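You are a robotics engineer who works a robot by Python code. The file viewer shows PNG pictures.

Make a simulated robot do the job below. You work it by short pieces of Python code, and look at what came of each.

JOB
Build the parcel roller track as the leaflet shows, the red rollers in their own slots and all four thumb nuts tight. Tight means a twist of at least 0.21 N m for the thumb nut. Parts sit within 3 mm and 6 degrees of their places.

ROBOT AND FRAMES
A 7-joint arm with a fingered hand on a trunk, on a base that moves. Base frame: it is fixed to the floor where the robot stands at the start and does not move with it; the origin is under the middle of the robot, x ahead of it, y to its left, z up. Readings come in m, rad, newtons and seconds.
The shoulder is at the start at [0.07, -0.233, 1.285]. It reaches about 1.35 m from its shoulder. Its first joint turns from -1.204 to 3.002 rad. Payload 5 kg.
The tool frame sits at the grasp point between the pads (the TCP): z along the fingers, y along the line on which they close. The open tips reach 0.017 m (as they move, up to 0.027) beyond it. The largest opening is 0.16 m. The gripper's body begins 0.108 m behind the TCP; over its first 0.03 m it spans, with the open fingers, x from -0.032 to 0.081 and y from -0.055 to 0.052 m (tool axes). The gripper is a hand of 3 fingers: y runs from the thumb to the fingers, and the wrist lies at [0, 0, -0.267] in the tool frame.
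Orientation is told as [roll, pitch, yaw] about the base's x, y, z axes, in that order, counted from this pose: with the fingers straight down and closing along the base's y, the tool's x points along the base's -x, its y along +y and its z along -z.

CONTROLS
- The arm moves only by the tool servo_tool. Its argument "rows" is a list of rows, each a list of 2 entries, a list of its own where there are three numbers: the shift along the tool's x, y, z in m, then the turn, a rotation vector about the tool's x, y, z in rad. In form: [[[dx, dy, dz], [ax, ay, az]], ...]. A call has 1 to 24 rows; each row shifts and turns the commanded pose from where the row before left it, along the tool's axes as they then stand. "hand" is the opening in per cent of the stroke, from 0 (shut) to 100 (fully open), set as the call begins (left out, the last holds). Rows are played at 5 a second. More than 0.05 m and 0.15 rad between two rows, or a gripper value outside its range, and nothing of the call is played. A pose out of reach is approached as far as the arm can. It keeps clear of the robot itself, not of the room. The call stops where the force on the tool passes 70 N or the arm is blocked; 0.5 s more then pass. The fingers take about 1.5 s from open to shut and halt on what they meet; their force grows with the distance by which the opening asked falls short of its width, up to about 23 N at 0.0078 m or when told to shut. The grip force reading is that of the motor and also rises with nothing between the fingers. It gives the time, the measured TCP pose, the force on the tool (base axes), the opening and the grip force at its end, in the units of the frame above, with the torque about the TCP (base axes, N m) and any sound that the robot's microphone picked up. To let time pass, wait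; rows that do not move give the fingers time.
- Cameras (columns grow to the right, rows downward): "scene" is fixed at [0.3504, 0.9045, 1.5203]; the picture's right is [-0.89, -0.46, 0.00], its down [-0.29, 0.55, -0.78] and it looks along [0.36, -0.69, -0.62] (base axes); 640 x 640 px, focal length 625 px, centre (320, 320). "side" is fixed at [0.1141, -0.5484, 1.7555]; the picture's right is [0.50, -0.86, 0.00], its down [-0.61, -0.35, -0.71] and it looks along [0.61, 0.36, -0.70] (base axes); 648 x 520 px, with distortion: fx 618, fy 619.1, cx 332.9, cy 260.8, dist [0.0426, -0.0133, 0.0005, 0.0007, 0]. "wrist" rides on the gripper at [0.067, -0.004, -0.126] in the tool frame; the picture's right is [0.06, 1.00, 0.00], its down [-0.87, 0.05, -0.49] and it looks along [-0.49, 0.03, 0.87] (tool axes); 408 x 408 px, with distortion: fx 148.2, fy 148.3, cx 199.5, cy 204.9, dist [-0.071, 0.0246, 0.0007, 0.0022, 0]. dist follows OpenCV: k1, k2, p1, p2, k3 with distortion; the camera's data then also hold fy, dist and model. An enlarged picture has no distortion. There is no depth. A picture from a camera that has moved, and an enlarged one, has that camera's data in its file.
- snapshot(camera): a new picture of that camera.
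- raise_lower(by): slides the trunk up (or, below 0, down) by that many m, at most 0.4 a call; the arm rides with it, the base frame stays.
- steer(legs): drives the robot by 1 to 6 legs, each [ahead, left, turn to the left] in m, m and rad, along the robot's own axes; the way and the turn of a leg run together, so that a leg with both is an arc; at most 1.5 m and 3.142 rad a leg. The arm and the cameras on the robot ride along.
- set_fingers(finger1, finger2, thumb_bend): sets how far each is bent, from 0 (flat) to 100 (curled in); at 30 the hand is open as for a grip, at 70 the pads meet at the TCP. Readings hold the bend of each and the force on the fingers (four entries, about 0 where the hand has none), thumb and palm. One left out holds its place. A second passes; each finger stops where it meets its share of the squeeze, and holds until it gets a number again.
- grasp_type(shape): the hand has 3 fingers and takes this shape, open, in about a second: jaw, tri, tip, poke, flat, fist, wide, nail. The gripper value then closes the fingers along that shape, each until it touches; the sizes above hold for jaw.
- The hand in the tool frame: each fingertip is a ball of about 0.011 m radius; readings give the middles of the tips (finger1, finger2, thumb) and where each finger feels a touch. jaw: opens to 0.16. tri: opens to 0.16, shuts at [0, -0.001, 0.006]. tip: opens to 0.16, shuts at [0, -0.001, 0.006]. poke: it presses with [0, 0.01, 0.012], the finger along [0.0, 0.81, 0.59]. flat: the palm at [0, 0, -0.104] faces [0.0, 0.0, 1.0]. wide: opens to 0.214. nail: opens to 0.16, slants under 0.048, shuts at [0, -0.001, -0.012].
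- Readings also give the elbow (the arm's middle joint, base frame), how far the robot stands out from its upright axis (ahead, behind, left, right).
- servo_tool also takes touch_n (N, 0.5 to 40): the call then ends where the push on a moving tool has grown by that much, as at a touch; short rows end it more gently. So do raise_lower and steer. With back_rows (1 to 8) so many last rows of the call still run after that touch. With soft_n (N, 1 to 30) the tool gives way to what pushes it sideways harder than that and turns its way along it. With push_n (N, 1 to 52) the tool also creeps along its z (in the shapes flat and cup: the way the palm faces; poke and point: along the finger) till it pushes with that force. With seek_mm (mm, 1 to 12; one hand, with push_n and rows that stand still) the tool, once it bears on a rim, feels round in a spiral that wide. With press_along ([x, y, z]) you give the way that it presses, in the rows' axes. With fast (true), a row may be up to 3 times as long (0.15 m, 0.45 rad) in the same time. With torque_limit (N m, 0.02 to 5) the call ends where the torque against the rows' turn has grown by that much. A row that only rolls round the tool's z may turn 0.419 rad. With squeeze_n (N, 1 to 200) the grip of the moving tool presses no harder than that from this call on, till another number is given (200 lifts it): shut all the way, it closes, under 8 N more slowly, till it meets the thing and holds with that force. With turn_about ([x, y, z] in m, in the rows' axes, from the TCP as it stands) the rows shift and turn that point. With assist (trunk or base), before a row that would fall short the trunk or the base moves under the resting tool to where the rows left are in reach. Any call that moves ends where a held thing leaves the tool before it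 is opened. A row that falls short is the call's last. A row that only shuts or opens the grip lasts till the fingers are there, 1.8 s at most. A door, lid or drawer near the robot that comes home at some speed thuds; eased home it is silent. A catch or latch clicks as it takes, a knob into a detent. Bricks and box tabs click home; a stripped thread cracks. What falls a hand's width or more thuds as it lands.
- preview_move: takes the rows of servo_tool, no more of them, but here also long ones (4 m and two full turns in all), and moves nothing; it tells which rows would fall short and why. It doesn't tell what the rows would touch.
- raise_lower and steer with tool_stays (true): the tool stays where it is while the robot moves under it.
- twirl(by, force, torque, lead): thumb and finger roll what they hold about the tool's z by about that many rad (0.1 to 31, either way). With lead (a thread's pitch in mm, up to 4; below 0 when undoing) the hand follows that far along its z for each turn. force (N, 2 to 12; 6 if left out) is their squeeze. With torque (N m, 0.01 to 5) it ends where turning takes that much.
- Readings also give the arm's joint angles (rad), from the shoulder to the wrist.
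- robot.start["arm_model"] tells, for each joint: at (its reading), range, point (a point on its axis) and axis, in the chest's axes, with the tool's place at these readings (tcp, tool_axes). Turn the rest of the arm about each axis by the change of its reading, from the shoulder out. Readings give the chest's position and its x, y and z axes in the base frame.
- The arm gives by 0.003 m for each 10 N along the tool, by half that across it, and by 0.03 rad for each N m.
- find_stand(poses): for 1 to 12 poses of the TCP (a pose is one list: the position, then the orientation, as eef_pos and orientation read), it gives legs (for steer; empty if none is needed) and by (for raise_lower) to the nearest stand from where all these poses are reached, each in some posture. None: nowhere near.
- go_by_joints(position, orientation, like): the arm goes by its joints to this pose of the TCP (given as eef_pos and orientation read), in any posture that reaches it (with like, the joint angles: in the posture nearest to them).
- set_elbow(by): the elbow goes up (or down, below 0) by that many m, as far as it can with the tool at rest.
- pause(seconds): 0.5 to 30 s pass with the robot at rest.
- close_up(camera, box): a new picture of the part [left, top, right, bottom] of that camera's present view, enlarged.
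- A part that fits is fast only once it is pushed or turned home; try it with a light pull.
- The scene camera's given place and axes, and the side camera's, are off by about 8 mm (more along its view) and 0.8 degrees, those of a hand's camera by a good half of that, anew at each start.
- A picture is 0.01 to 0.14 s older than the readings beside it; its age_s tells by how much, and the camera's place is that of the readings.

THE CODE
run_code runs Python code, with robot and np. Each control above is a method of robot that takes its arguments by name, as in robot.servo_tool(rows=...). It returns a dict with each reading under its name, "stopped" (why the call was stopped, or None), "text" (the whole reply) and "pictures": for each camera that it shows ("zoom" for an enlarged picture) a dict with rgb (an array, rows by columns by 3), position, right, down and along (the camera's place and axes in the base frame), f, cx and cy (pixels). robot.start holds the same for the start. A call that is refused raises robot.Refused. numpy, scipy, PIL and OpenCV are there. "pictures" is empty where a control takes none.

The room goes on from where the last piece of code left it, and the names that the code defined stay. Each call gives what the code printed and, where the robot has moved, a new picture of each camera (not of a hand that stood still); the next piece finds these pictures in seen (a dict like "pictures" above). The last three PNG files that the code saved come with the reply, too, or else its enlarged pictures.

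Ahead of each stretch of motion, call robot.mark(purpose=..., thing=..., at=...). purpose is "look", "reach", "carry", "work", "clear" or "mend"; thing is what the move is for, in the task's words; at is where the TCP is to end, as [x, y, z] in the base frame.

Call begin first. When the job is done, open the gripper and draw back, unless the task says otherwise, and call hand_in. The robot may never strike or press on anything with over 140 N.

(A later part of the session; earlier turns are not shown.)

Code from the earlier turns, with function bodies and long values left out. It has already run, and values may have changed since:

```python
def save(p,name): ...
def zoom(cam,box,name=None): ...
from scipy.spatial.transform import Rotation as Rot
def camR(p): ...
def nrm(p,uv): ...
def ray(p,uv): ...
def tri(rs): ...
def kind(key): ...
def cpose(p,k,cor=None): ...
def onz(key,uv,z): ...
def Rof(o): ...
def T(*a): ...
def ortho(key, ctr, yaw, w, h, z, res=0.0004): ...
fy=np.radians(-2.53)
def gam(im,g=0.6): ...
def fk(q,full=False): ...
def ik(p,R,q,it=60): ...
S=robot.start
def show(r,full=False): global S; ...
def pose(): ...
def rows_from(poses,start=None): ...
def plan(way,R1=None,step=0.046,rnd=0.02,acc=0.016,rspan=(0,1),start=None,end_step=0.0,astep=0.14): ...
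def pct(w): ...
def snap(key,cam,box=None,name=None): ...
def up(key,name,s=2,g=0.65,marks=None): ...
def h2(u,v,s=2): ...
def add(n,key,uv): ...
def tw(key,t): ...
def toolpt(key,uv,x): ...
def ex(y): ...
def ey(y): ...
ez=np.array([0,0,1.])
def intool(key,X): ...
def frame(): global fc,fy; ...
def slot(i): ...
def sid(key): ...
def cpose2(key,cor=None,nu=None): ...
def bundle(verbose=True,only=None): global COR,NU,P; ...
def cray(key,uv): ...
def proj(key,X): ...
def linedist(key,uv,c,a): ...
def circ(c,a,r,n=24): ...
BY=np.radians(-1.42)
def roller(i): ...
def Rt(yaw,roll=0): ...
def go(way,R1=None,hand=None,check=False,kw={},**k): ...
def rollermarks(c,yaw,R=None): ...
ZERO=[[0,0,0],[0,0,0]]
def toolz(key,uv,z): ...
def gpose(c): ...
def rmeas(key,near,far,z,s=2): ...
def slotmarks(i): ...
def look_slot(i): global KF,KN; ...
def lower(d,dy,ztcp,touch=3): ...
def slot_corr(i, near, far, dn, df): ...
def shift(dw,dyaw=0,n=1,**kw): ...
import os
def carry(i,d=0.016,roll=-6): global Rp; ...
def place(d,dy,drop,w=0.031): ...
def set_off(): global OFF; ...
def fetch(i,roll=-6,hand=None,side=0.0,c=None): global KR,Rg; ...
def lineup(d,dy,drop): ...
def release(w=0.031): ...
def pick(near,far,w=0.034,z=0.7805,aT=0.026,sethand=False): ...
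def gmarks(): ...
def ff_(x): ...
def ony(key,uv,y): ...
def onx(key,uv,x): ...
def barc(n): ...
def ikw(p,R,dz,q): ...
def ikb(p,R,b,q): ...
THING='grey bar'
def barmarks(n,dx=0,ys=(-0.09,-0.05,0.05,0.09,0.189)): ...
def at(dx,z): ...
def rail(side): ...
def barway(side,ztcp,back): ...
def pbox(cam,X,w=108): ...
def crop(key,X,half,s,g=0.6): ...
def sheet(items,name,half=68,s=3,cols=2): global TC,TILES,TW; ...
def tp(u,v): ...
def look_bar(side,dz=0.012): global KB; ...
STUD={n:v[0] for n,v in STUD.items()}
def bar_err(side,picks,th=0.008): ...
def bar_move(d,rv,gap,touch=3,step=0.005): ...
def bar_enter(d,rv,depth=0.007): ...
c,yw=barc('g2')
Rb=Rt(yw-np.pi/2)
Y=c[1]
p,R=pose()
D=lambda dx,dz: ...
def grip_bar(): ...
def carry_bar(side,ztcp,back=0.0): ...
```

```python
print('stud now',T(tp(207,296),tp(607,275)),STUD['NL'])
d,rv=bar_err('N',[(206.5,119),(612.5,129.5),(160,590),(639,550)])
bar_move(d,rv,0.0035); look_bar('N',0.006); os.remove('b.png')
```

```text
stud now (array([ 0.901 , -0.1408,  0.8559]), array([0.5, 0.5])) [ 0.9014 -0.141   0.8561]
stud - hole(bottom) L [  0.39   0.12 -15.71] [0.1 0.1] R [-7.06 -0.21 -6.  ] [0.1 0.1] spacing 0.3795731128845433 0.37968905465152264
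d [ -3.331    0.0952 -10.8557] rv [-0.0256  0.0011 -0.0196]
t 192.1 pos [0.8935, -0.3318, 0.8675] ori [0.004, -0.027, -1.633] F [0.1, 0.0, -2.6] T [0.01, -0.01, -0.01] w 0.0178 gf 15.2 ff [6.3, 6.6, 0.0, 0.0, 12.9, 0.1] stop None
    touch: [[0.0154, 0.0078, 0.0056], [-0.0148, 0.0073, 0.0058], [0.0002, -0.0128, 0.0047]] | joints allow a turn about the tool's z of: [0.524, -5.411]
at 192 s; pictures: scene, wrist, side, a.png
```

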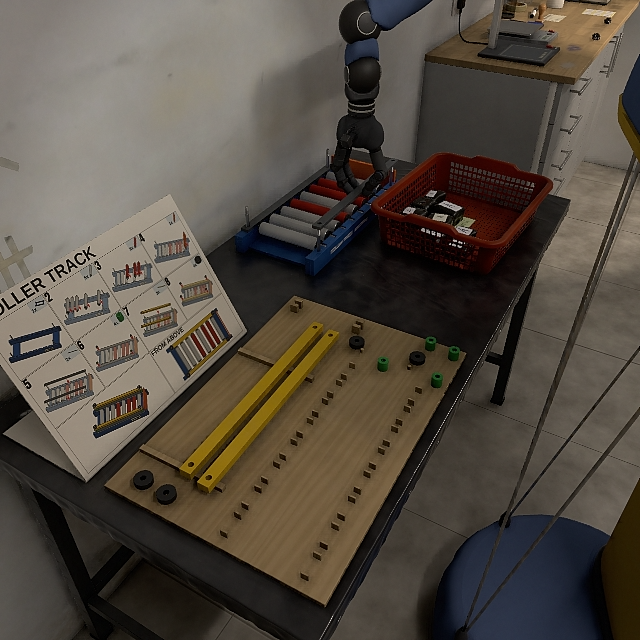

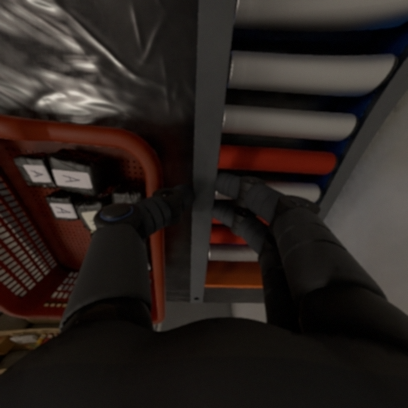

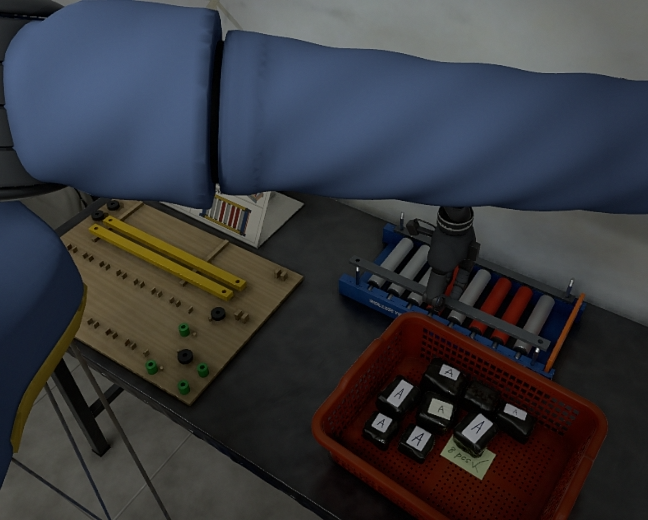

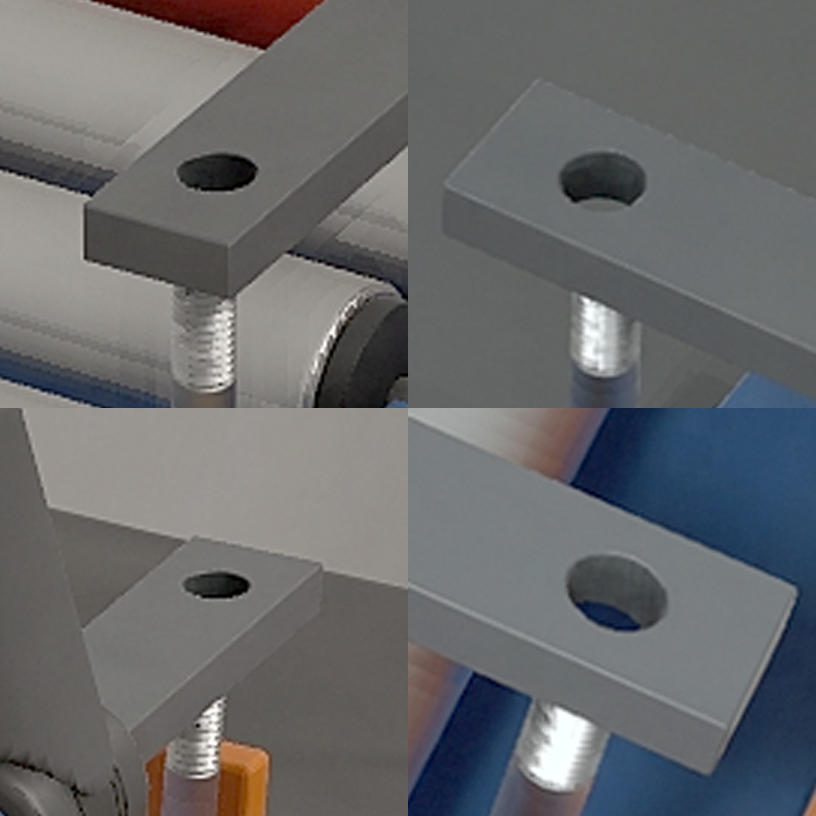

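```python
d,rv=bar_err('N',[(217.5,172),(603,181),(216,585),(617,592)])
bar_enter(d,rv*0.8); look_bar('N',0.0); os.remove('b.png')
```

```text
stud - hole(bottom) L [ 2.02  0.04 -2.96] [0.1 0.1] R [ 1.54 -0.06 -2.7 ] [0.1 0.1] spacing 0.37958961528774726 0.37968905465152264
d [ 1.7784 -0.0886 -2.8298] rv [-0.0007  0.     -0.0013]
t 193.5 pos [0.8963, -0.3314, 0.8583] ori [0.002, -0.026, -1.634] F [-1.3, -0.8, -1.8] T [0.03, 0.01, 0.0] w 0.0181 gf 15.0 ff [6.1, 7.0, 0.0, 0.1, 13.1, 0.0] stop None
    touch: [[0.0143, 0.007, 0.0059], [-0.0142, 0.0082, 0.0054], [-0.0008, -0.0145, 0.0049]] | joints allow a turn about the tool's z of: [0.524, -5.411]
at 194 s; pictures: scene, wrist, side, a.png
```

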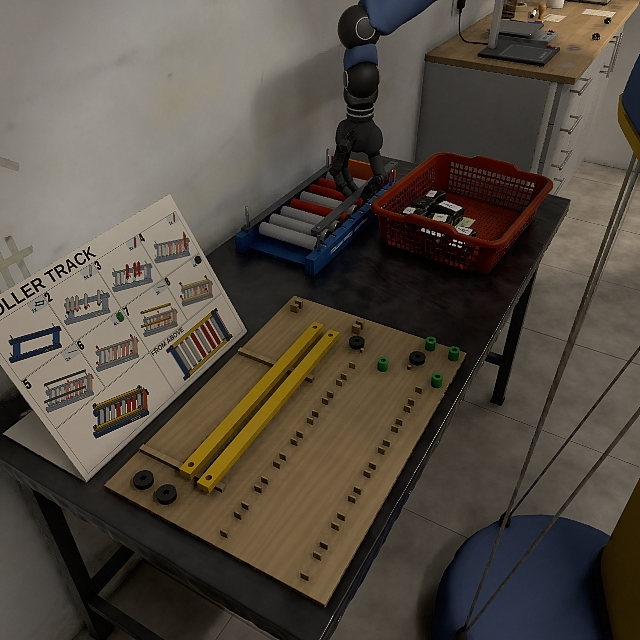

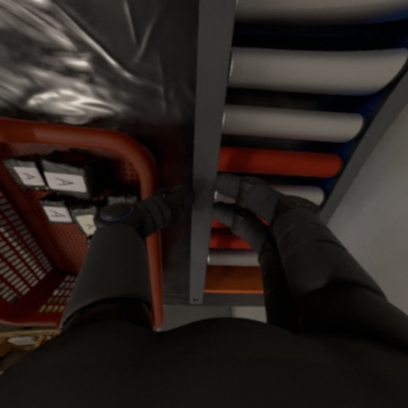

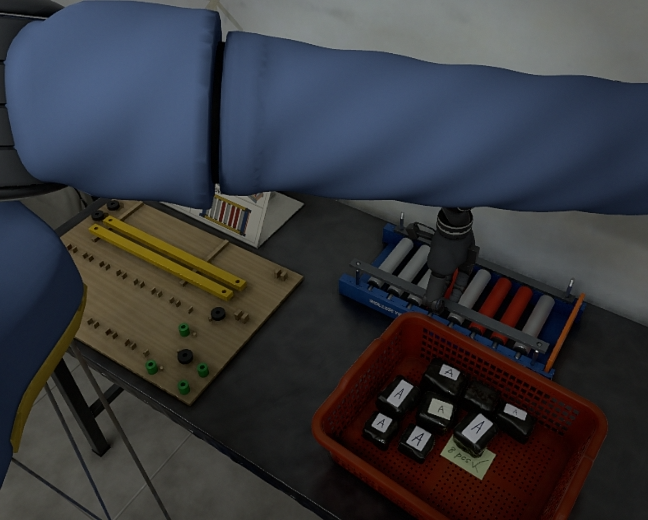

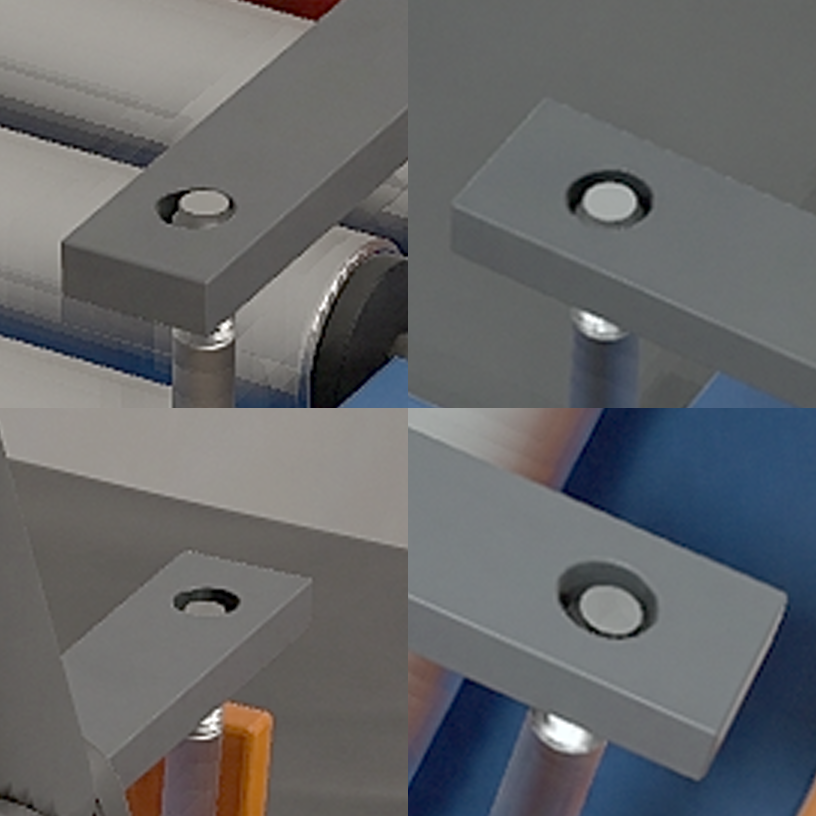

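```python
p,R=pose(); q=p+np.array([-0.0006,0,0])
r=go([q-0.004*ez,[q[0],q[1],0.8385]],R,step=0.005,acc=0.003,rnd=0.001,kw=dict(touch_n=5))
robot.mark(purpose='clear',thing=THING,at=[q[0],q[1],0.88])
show(robot.servo_tool(rows=[ZERO],hand=pct(0.023)))
look_bar('N',-0.05); os.remove('b.png')
PEG=[onz('sd_P3',uv,0.7675) for uv in [(369,184),(213,343),(291,261),(441,110)]]; print(PEG, T(('sd_P3',(291,261)),('sc_P3',(329,286))),T(('sd_P3',(441,110)),('sc_P3',(88,200))))
def hand_pts(w):
    a=(w+0.0215)/2; out=[]
    for x in(-0.015,0.015):
        t=np.array([x,a-0.0005,0.006]); out+=[(t+s*np.array([0,0.0185,-0.018]),0.0105+0.001*s) for s in np.linspace(0,1,5)]+[(t+[dx,-0.001,0.011],0.0015) for dx in(-0.007,0,0.007)]
    t=np.array([0,-a-0.0007,0.0047]); out+=[(t+s*np.array([0,-0.012,-0.023]),0.011+0.0015*s) for s in np.linspace(0,1,5)]+[(t+[dx,-0.001,0.0112],0.0015) for dx in(-0.007,0,0.007)]
    return out
def clear(p,R,w,obs):
    m=1
    for t,r_ in hand_pts(w):
        x=p+R@t
        for c_,rad,top in obs:
            h_=np.linalg.norm(x[:2]-c_[:2])-rad; v=x[2]-top
            m=min(m,(np.hypot(max(h_,0),max(v,0)) if max(h_,v)>0 else max(h_,v))-r_)
    return m
BLK=[(roller(8)+ex(BY)*a-ey(BY)*0.019,0.007,0.771) for a in(-0.065,0.065)]
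for n,gone in (('s1',[]),('s2',['s1']),('s4',['s1','s2']),('s3',['s1','s2','s4'])):
    obs=[(g_,0.0035,0.7675) for g_ in PEG]+BLK+[(P[k],0.0155,0.7757) for k in('n3','n4')]+[(P[k],0.01,0.7803) for k in('s1','s2','s3','s4') if k!=n and k not in gone]
    out=[]
    for yd in range(-40,101,20):
        R=Rt(np.radians(yd)); pp=P[n]-R@np.array([0,0.0025,0.0]); pp[2]=0.7795
        out.append((yd,round(1000*min(clear(pp,R,w,obs) for w in(0.013,0.023)),1)))
    print(n,out)
```

```text
t 195.0 pos [0.8948, -0.3301, 0.8391] ori [0.002, -0.029, -1.639] F [0.6, -1.1, -0.6] T [-0.02, -0.01, 0.04] w 0.0181 gf 15.1 ff [5.3, 8.4, 0.0, 0.0, 13.6, 0.0] stop None
    touch: [[0.0144, 0.0075, 0.0062], [-0.0151, 0.0078, 0.0049], [0.0003, -0.0136, 0.0051]] | joints allow a turn about the tool's z of: [0.698, -5.411]
t 196.1 pos [0.8948, -0.3305, 0.8394] ori [-0.001, -0.026, -1.644] F [1.1, -0.6, 0.8] T [0.05, 0.1, -0.01] w 0.0216 gf 0.0 ff [0.1, 0.0, 0.1, 0.0, 1.9, 0.0] stop None
    mean force: [1.14, 0.1, -0.1] | touch: [-, -, [0.0007, -0.0482, -0.0116]] | joints allow a turn about the tool's z of: [0.698, -5.411]
[array([0.64  , 0.0893, 0.7675]), array([0.5442, 0.092 , 0.7675]), array([0.592 , 0.0915, 0.7675]), array([0.6876, 0.0882, 0.7675])] (array([0.5919, 0.0913, 0.7679]), array([0.1, 0.1])) (array([0.6878, 0.0883, 0.7674]), array([0.1, 0.1]))
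s1 [(-40, np.float64(6.2)), (-20, np.float64(0.2)), (0, np.float64(-3.5)), (20, np.float64(-3.6)), (40, np.float64(-0.5)), (60, np.float64(5.6)), (80, np.float64(9.0)), (100, np.float64(4.1))]
s2 [(-40, np.float64(1.9)), (-20, np.float64(0.3)), (0, np.float64(-2.9)), (20, np.float64(-3.6)), (40, np.float64(-3.7)), (60, np.float64(-1.6)), (80, np.float64(3.1)), (100, np.float64(8.2))]
s4 [(-40, np.float64(5.0)), (-20, np.float64(10.9)), (0, np.float64(17.4)), (20, np.float64(21.6)), (40, np.float64(12.1)), (60, np.float64(2.4)), (80, np.float64(-2.5)), (100, np.float64(0.5))]
s3 [(-40, np.float64(-3.7)), (-20, np.float64(-2.0)), (0, np.float64(-1.2)), (20, np.float64(-3.7)), (40, np.float64(-1.3)), (60, np.float64(5.8)), (80, np.float64(11.6)), (100, np.float64(18.6))]
at 196 s; pictures: scene, wrist, side, a.png
```

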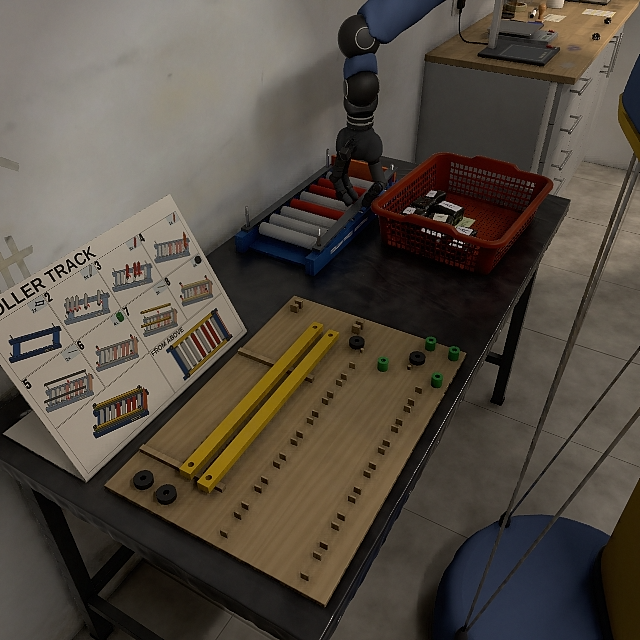

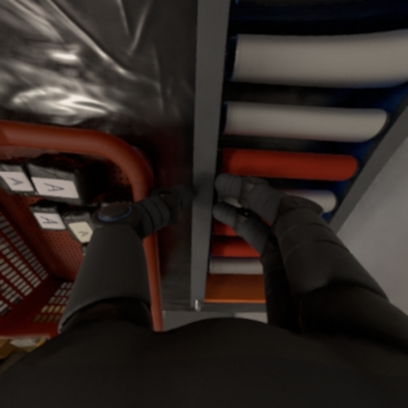

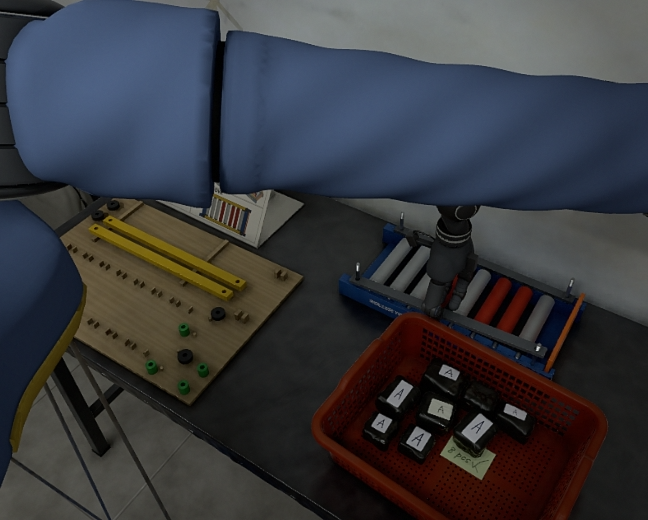

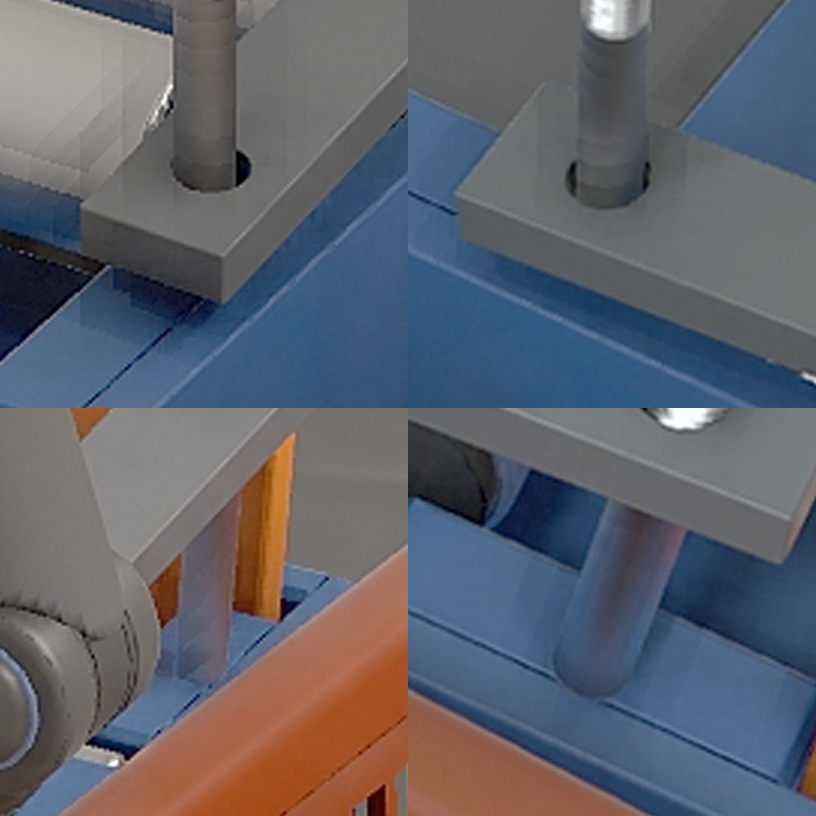

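```python
look_bar('N',-0.03); os.remove('b.png')
snap('sd_N','side',[330,240,590,400]); up('sd_N','b.png',1)
```

```text
at 196 s; pictures: a.png, b.png
```

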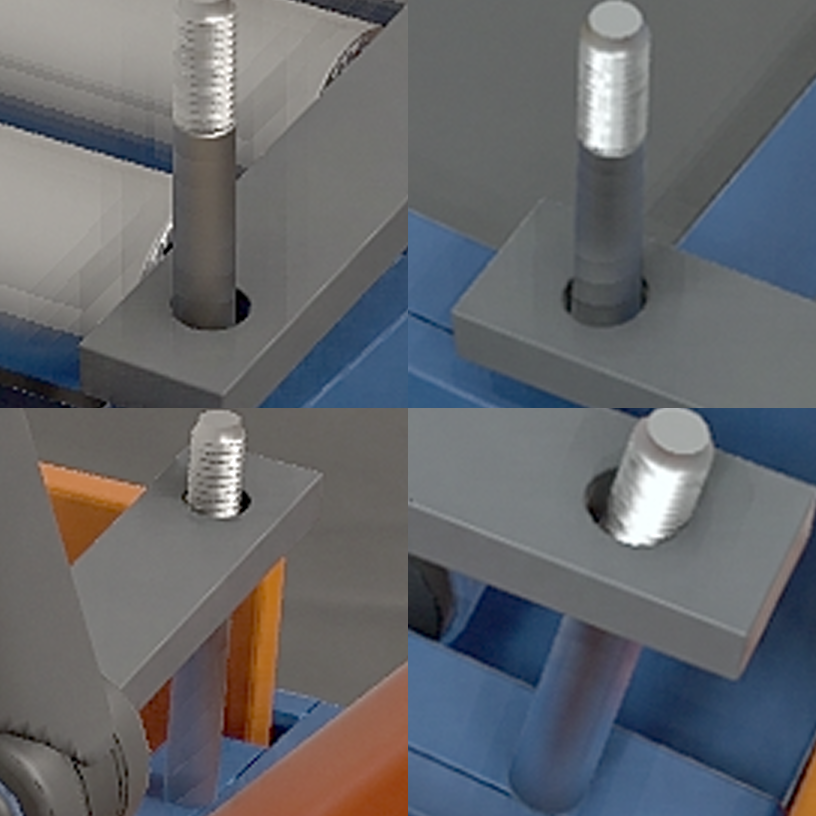

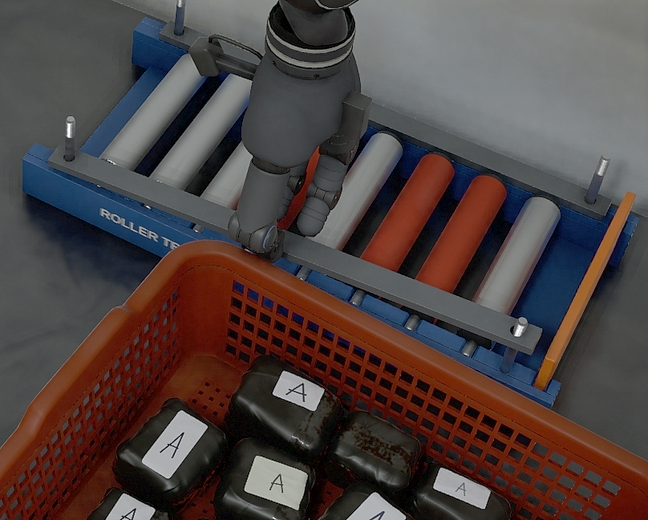

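```python
p=pose()[0]; q=rail('N')-0.115*ey(fy); q[2]=0.868
robot.mark(purpose='mend',thing=THING,at=[q[0],q[1],0.823])
go([[p[0]+0.002,p[1],0.875],[q[0],q[1],0.878],q],Rt(fy),step=0.02,acc=0.008,rnd=0.008,rspan=(0.2,0.95),astep=0.2)
go([[q[0],q[1],0.8225]],Rt(fy),hand=pct(0.004),step=0.005,acc=0.002,kw=dict(touch_n=10))
look_bar('N',-0.05); os.remove('b.png')
```

```text
t 199.2 pos [0.891, -0.4483, 0.8693] ori [-0.005, -0.002, -0.037] F [-0.3, 0.1, 0.0] T [0.01, 0.0, 0.01] w 0.0243 gf 0.0 ff [0.1, 0.0, 0.0, 0.0, 0.0, 0.1] stop None
    joints allow a turn about the tool's z of: [2.443, -3.491]
t 200.9 pos [0.8888, -0.4471, 0.8556] ori [-0.007, -0.003, -0.039] F [-1.3, 0.2, 7.0] T [-0.12, 0.0, -0.03] w 0.0041 gf 0.1 ff [0.0, 0.0, 0.0, 0.0, 6.6, 0.0] stop stopped in row 6: the force on the tool changed by as much as was asked; the commanded pose now lies on the row's line, as far along as the tool got
    touch: [-, -, [-0.0028, -0.0154, 0.0184]] | joints allow a turn about the tool's z of: [2.443, -3.665] | stopped in row 6: the force on the tool changed by as much as was asked; the commanded pose now lies on the row's line, as far along as the tool got
at 201 s; pictures: scene, wrist, side, a.png
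```

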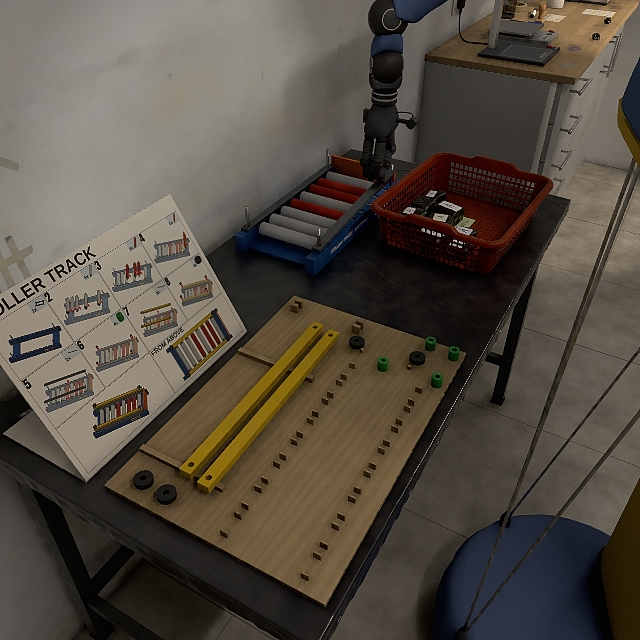

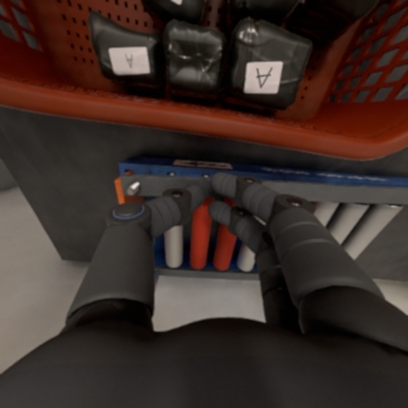

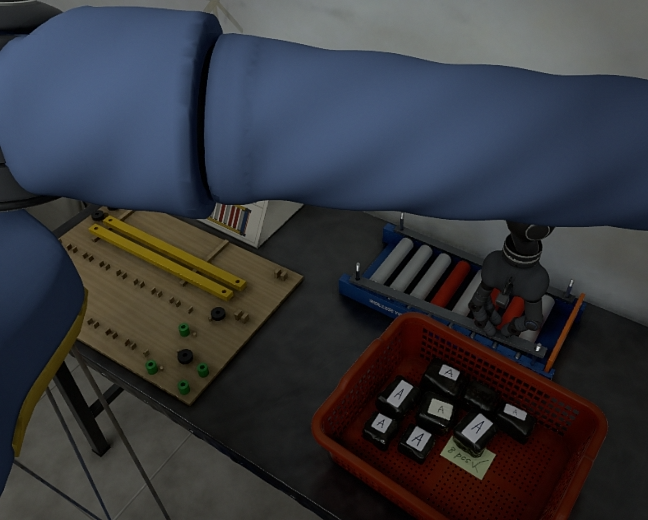

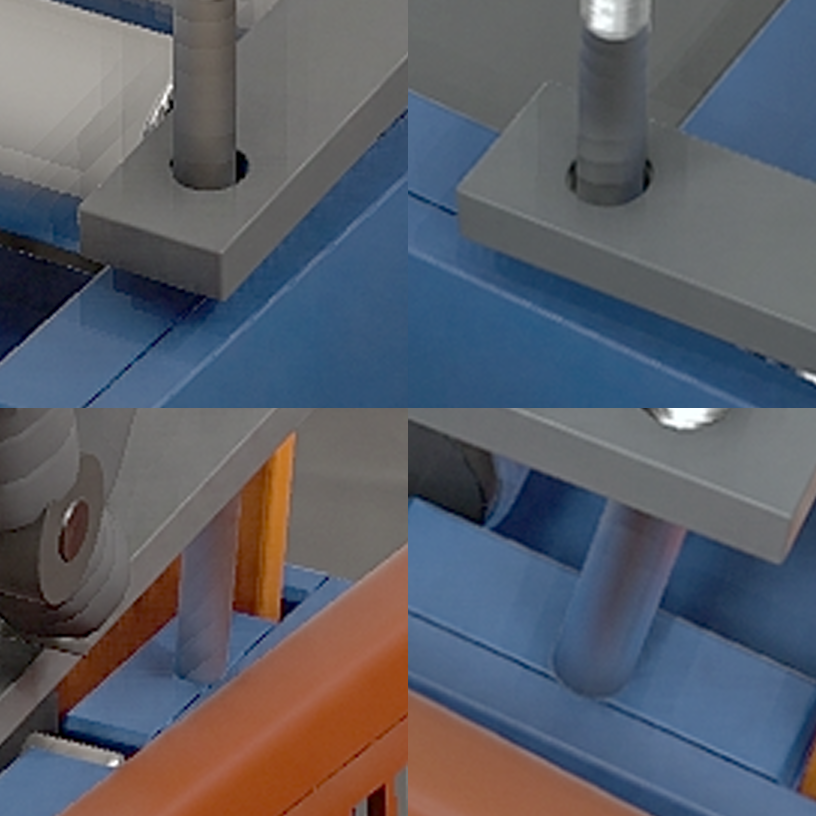

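```python
p,R=pose()
go([[p[0],p[1],0.8235]],R,step=0.003,acc=0.0015,kw=dict(touch_n=20))
look_bar('N',-0.05); os.remove('b.png')
```

```text
t 202.3 pos [0.8908, -0.4465, 0.8571] ori [-0.014, 0.0, -0.042] F [0.0, -0.3, 5.0] T [-0.04, 0.0, 0.0] w 0.0036 gf 0.1 ff [0.1, 0.0, 0.0, 0.1, 5.6, 0.0] stop stopped in row 4: the force on the tool changed by as much as was asked; the commanded pose now lies on the row's line, as far along as the tool got
    touch: [-, -, [-0.0034, -0.016, 0.0193]] | joints allow a turn about the tool's z of: [2.443, -3.665] | stopped in row 4: the force on the tool changed by as much as was asked; the commanded pose now lies on the row's line, as far along as the tool got
at 202 s; pictures: scene, wrist, side, a.png
```

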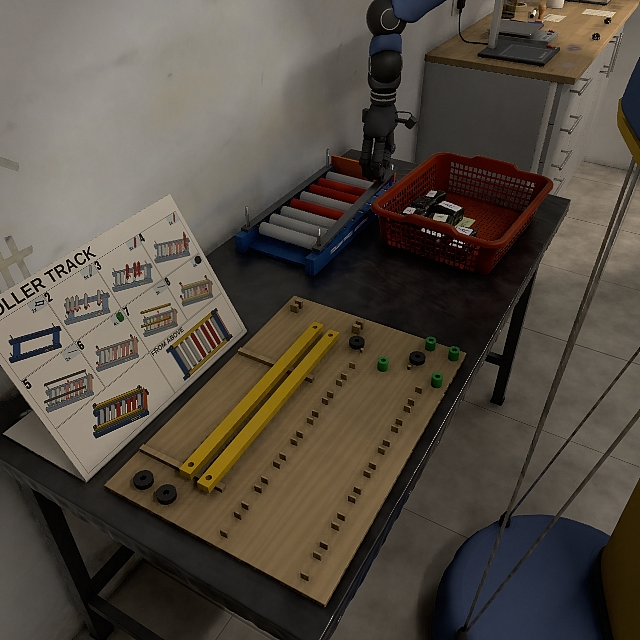

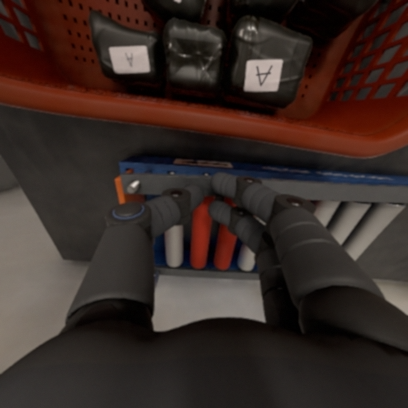

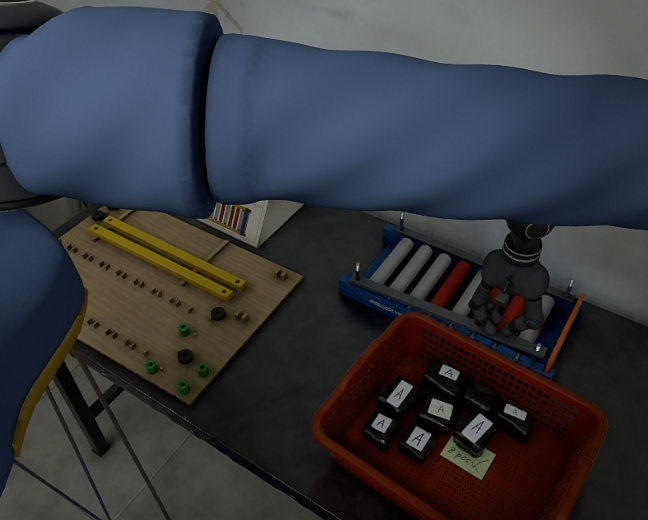

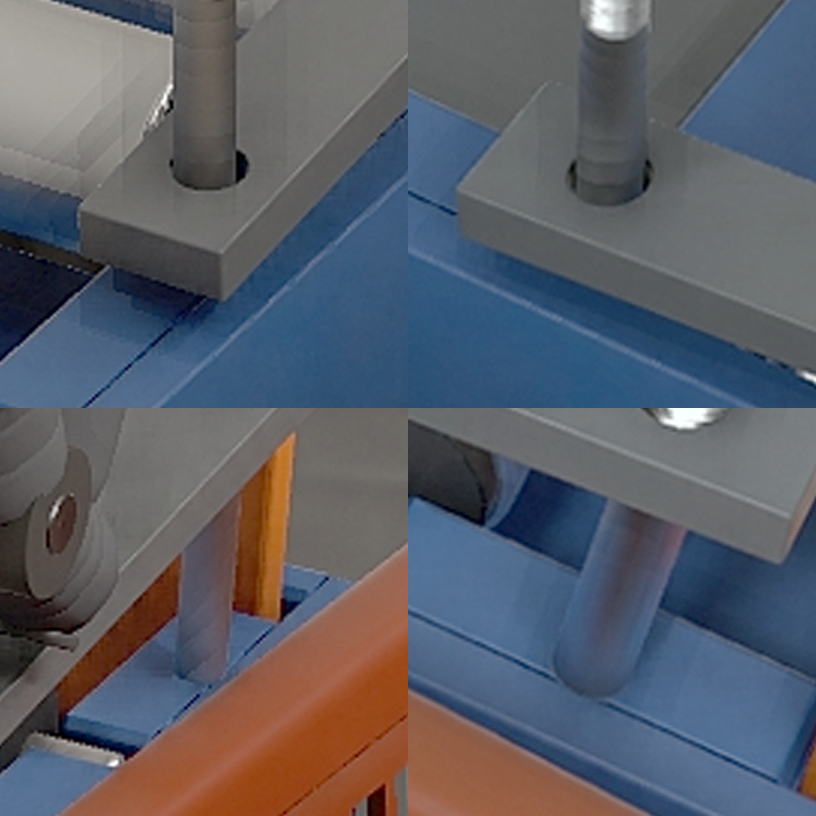

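```python
snap('w_j','wrist',[102,152,170,220]); up('w_j','a.png',2,0.55)
look_bar('N',-0.012); os.rename('a.png','c.png'); os.remove('b.png'); up('w_j','a.png',2,0.55)
```

```text
at 202 s; pictures: c.png, a.png
```

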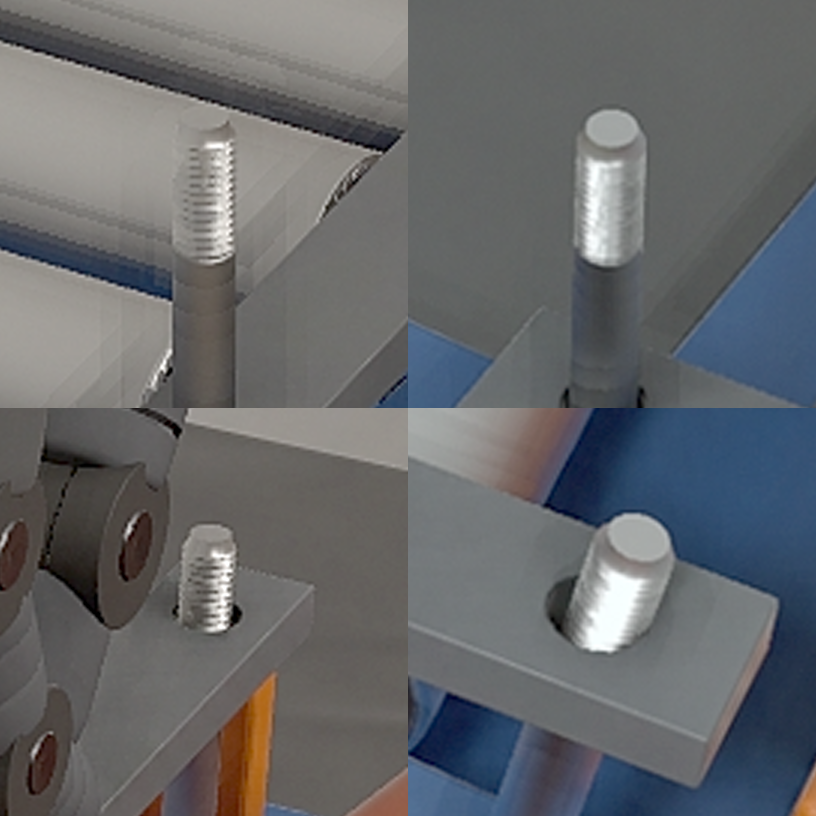

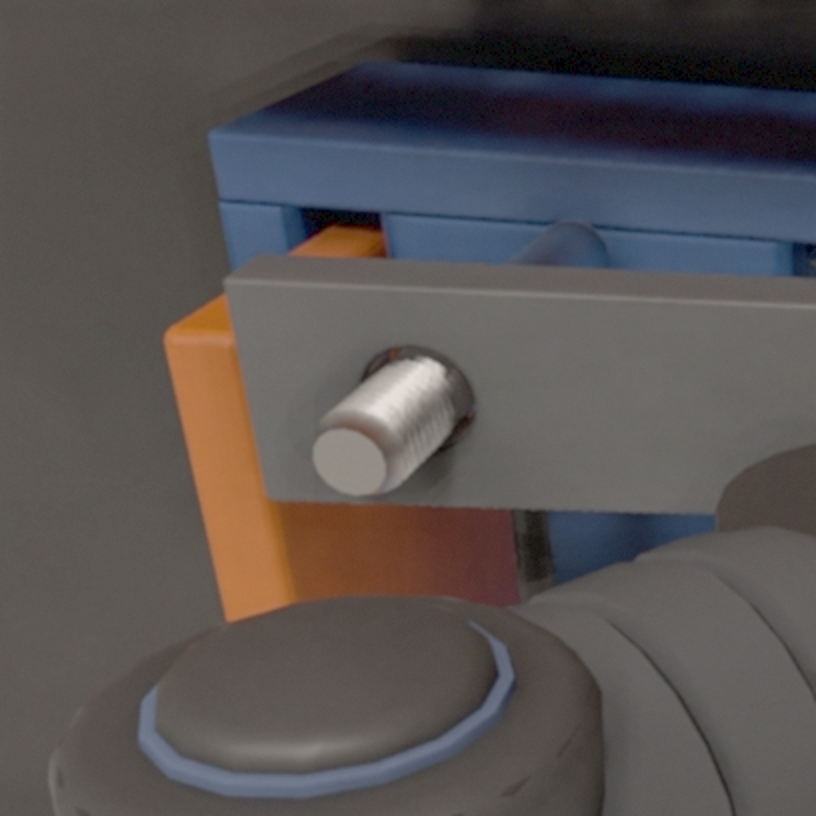

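```python
print(S.keys())
show(S)
```

```text
dict_keys(['stopped', 'text', 'clock', 'eef_pos', 'orientation', 'ft_force', 'wrist_torque', 'width', 'gripper_force', 'shape', 'bend', 'finger forces', 'fingertips', 'touch', 'joint angles', 'elbow', "joints allow a turn about the tool's z of", 'trunk travel left (down, up)', 'robot x, y, heading', 'stands out', 'chest position', 'chest axes', 'stopped in row 4', 'pictures'])
t 202.3 pos [0.8908, -0.4465, 0.8571] ori [-0.014, 0.0, -0.042] F [0.0, -0.3, 5.0] T [-0.04, 0.0, 0.0] w 0.0036 gf 0.1 ff [0.1, 0.0, 0.0, 0.1, 5.6, 0.0] stop stopped in row 4: the force on the tool changed by as much as was asked; the commanded pose now lies on the row's line, as far along as the tool got
    touch: [-, -, [-0.0034, -0.016, 0.0193]] | joints allow a turn about the tool's z of: [2.443, -3.665] | stopped in row 4: the force on the tool changed by as much as was asked; the commanded pose now lies on the row's line, as far along as the tool got
at 202 s; pictures: none, as the robot has not moved
```

```python
import os
snap('sc_full9','scene'); snap('sd_full9','side')
up('sc_full9','c.png',2); up('sd_full9','d.png',2)
look_bar('N',dz=-0.02); os.remove('b.png')
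print({k:np.round(v,4) for k,v in P.items()})
```

```text
{'tFL': array([ 1.0928, -0.1492,  0.8558]), 'bFL': array([ 1.0928, -0.1492,  0.7966]), 'tNL': array([ 0.9013, -0.1412,  0.8559]), 'bNL': array([ 0.9013, -0.1413,  0.7966]), 'tFR': array([ 1.0769, -0.5285,  0.8557]), 'bFR': array([ 1.0769, -0.5285,  0.7966]), 'tNR': array([ 0.8855, -0.5204,  0.8558]), 'bNR': array([ 0.8855, -0.5204,  0.7965]), 'g1L': array([0.8775, 0.4721, 0.7783]), 'g2L': array([0.8391, 0.4692, 0.7783]), 'y1L': array([0.7991, 0.4693, 0.7843]), 'y2L': array([0.7598, 0.4769, 0.7843]), 'g1R': array([0.8682, 0.0926, 0.7783]), 'g2R': array([0.8279, 0.0899, 0.7783]), 'y1R': array([0.792 , 0.0898, 0.7843]), 'y2R': array([0.7503, 0.0977, 0.7843]), 'n1': array([0.8508, 0.5174, 0.7756]), 'n2': array([0.804 , 0.5223, 0.7758]), 'n3': array([0.7033, 0.0792, 0.7756]), 'n4': array([0.5856, 0.0677, 0.7757]), 's1': array([0.6356, 0.1123, 0.7802]), 's2': array([0.5345, 0.1071, 0.7803]), 's3': array([0.5781, 0.0179, 0.7803]), 's4': array([0.5301, 0.0241, 0.7804]), 'pF': array([0.8878, 0.0286, 0.8216]), 'pN': array([0.6964, 0.0332, 0.8216]), 'bc': array([ 0.5121, -0.0017,  0.7588]), 'r8n': array([0.5242, 0.16  , 0.7761]), 'r7n': array([0.5254, 0.2119, 0.7762]), 'r6n': array([0.5269, 0.2635, 0.7762]), 'r5n': array([0.5282, 0.3151, 0.7762]), 'r1n': array([0.5327, 0.5224, 0.7763]), 'r2n': array([0.5313, 0.471 , 0.7763]), 'r3n': array([0.5303, 0.419 , 0.7763]), 'bc2': array([0.5258, 0.557 , 0.7585])}
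at 202 s; pictures: c.png, d.png, a.png
```

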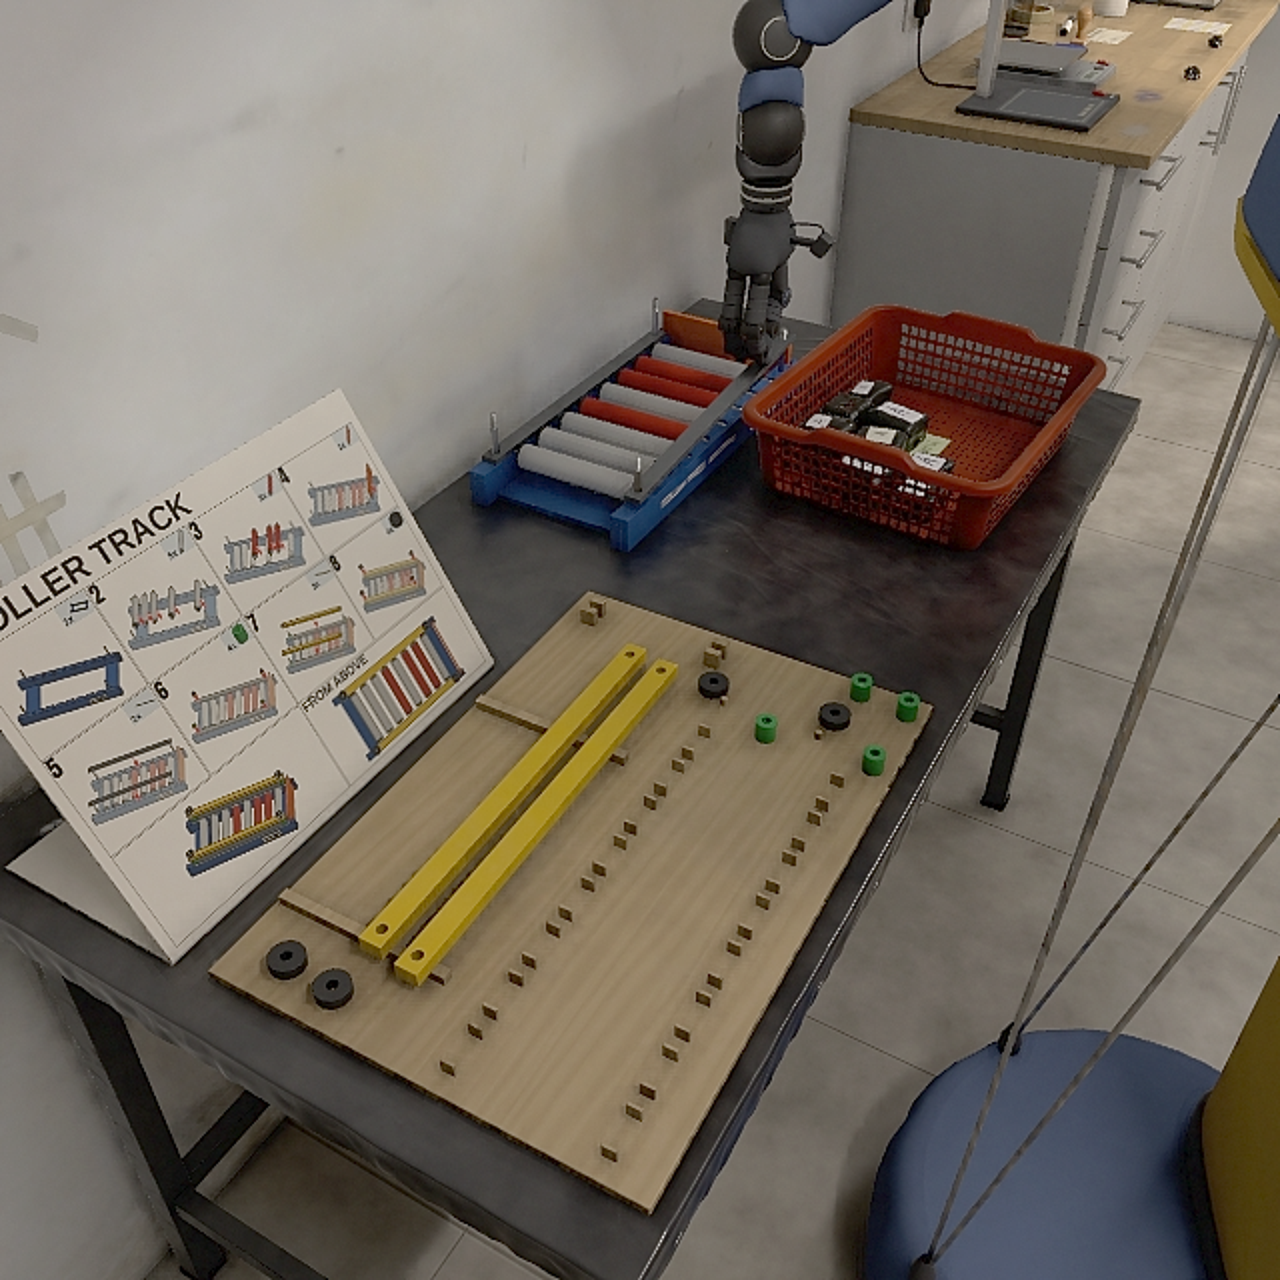

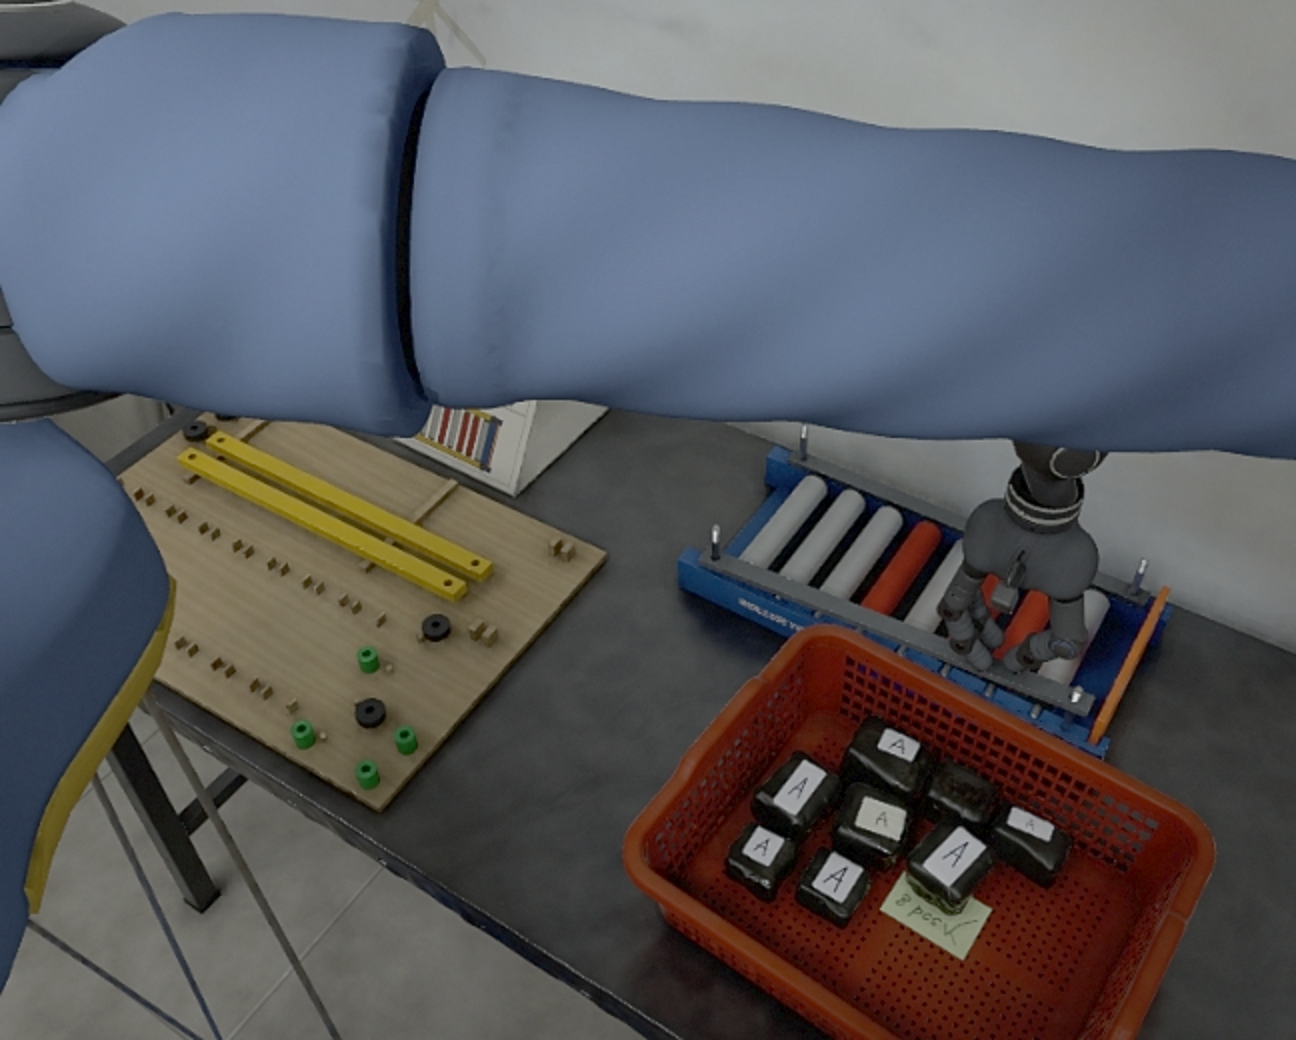

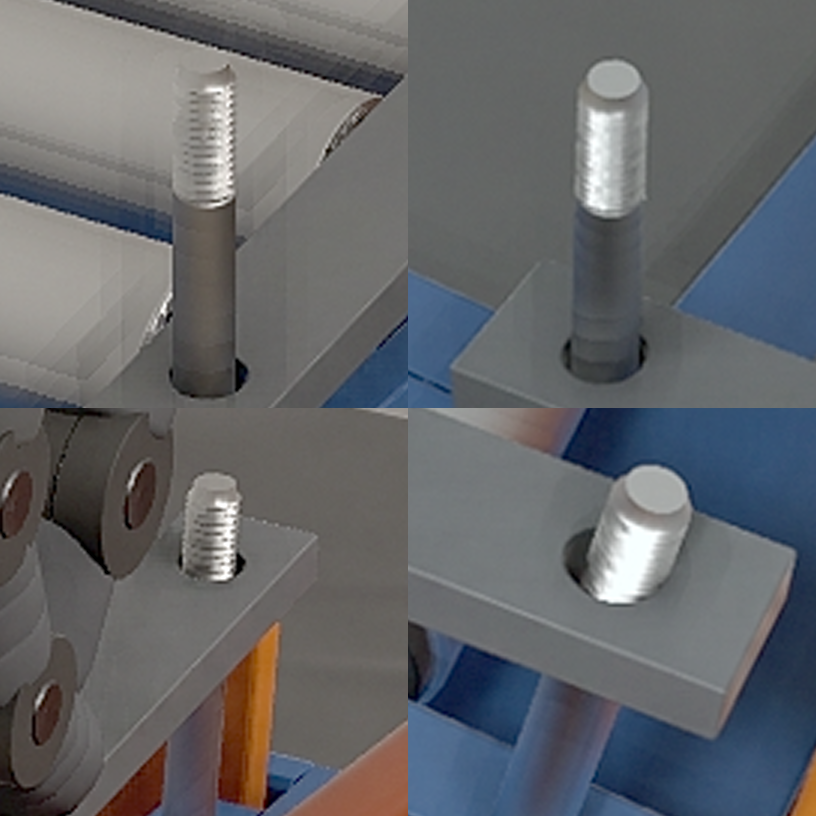

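```python
HL,eL=T(tp(207,378),tp(603,356)); HR,eR=T(tp(213,565),tp(606,565)); print(ff_(HL),eL,ff_(HR),eR, ff_(STUD['NL']),ff_(STUD['NR']))
u=(HR-HL)/np.linalg.norm(HR-HL); th=np.arcsin(u[2]); print(np.degrees(th))
s_=(ff_(HL)[1]/1000-0.1375)/np.cos(th); G=HL+u*s_-0.004*ez; print('bar centre at grip',G,ff_(G))
Rg=Rot.from_rotvec(-th*ex(fy)).as_matrix()@Rt(fy+np.pi/2)
Gt=G+0.002*ez-0.0055*Rg[:,2]; print(Gt)
p,R=pose()
hov=Gt-0.030*Rg[:,2]
robot.mark(purpose='mend',thing='grey bar',at=Gt.tolist())
r=go([[p[0],p[1]+0.004,0.892],[hov[0],hov[1]-0.03,0.885],hov],Rg,hand=None,check=True,rspan=(0.1,0.85),acc=0.010,rnd=0.012) if False else None
rows=rows_from(plan([[p[0],p[1]+0.004,0.892],[hov[0],hov[1]-0.03,0.885],hov],Rg,rspan=(0.1,0.85),acc=0.010,rnd=0.012))
print(len(rows),robot.preview_move(rows=rows)['text'])
```

```text
[-96.5 190.  811.1] [0.1 0.1] [ -97.5 -187.7  844.3] [0.1 0.1] [-95.7 190.  856.1] [ -95.7 -189.7  855.7]
5.022604154982435
bar centre at grip [ 0.8983 -0.1935  0.8117] [-96.6 137.5 811.7]
[ 0.8983 -0.193   0.8192]
19 every row is in reach
fingertips at the last pose, as now bent (base frame): [[0.882, -0.205, 0.845], [0.883, -0.175, 0.842], [0.91, -0.191, 0.845]]
at 202 s; pictures: scene, wrist, side
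```

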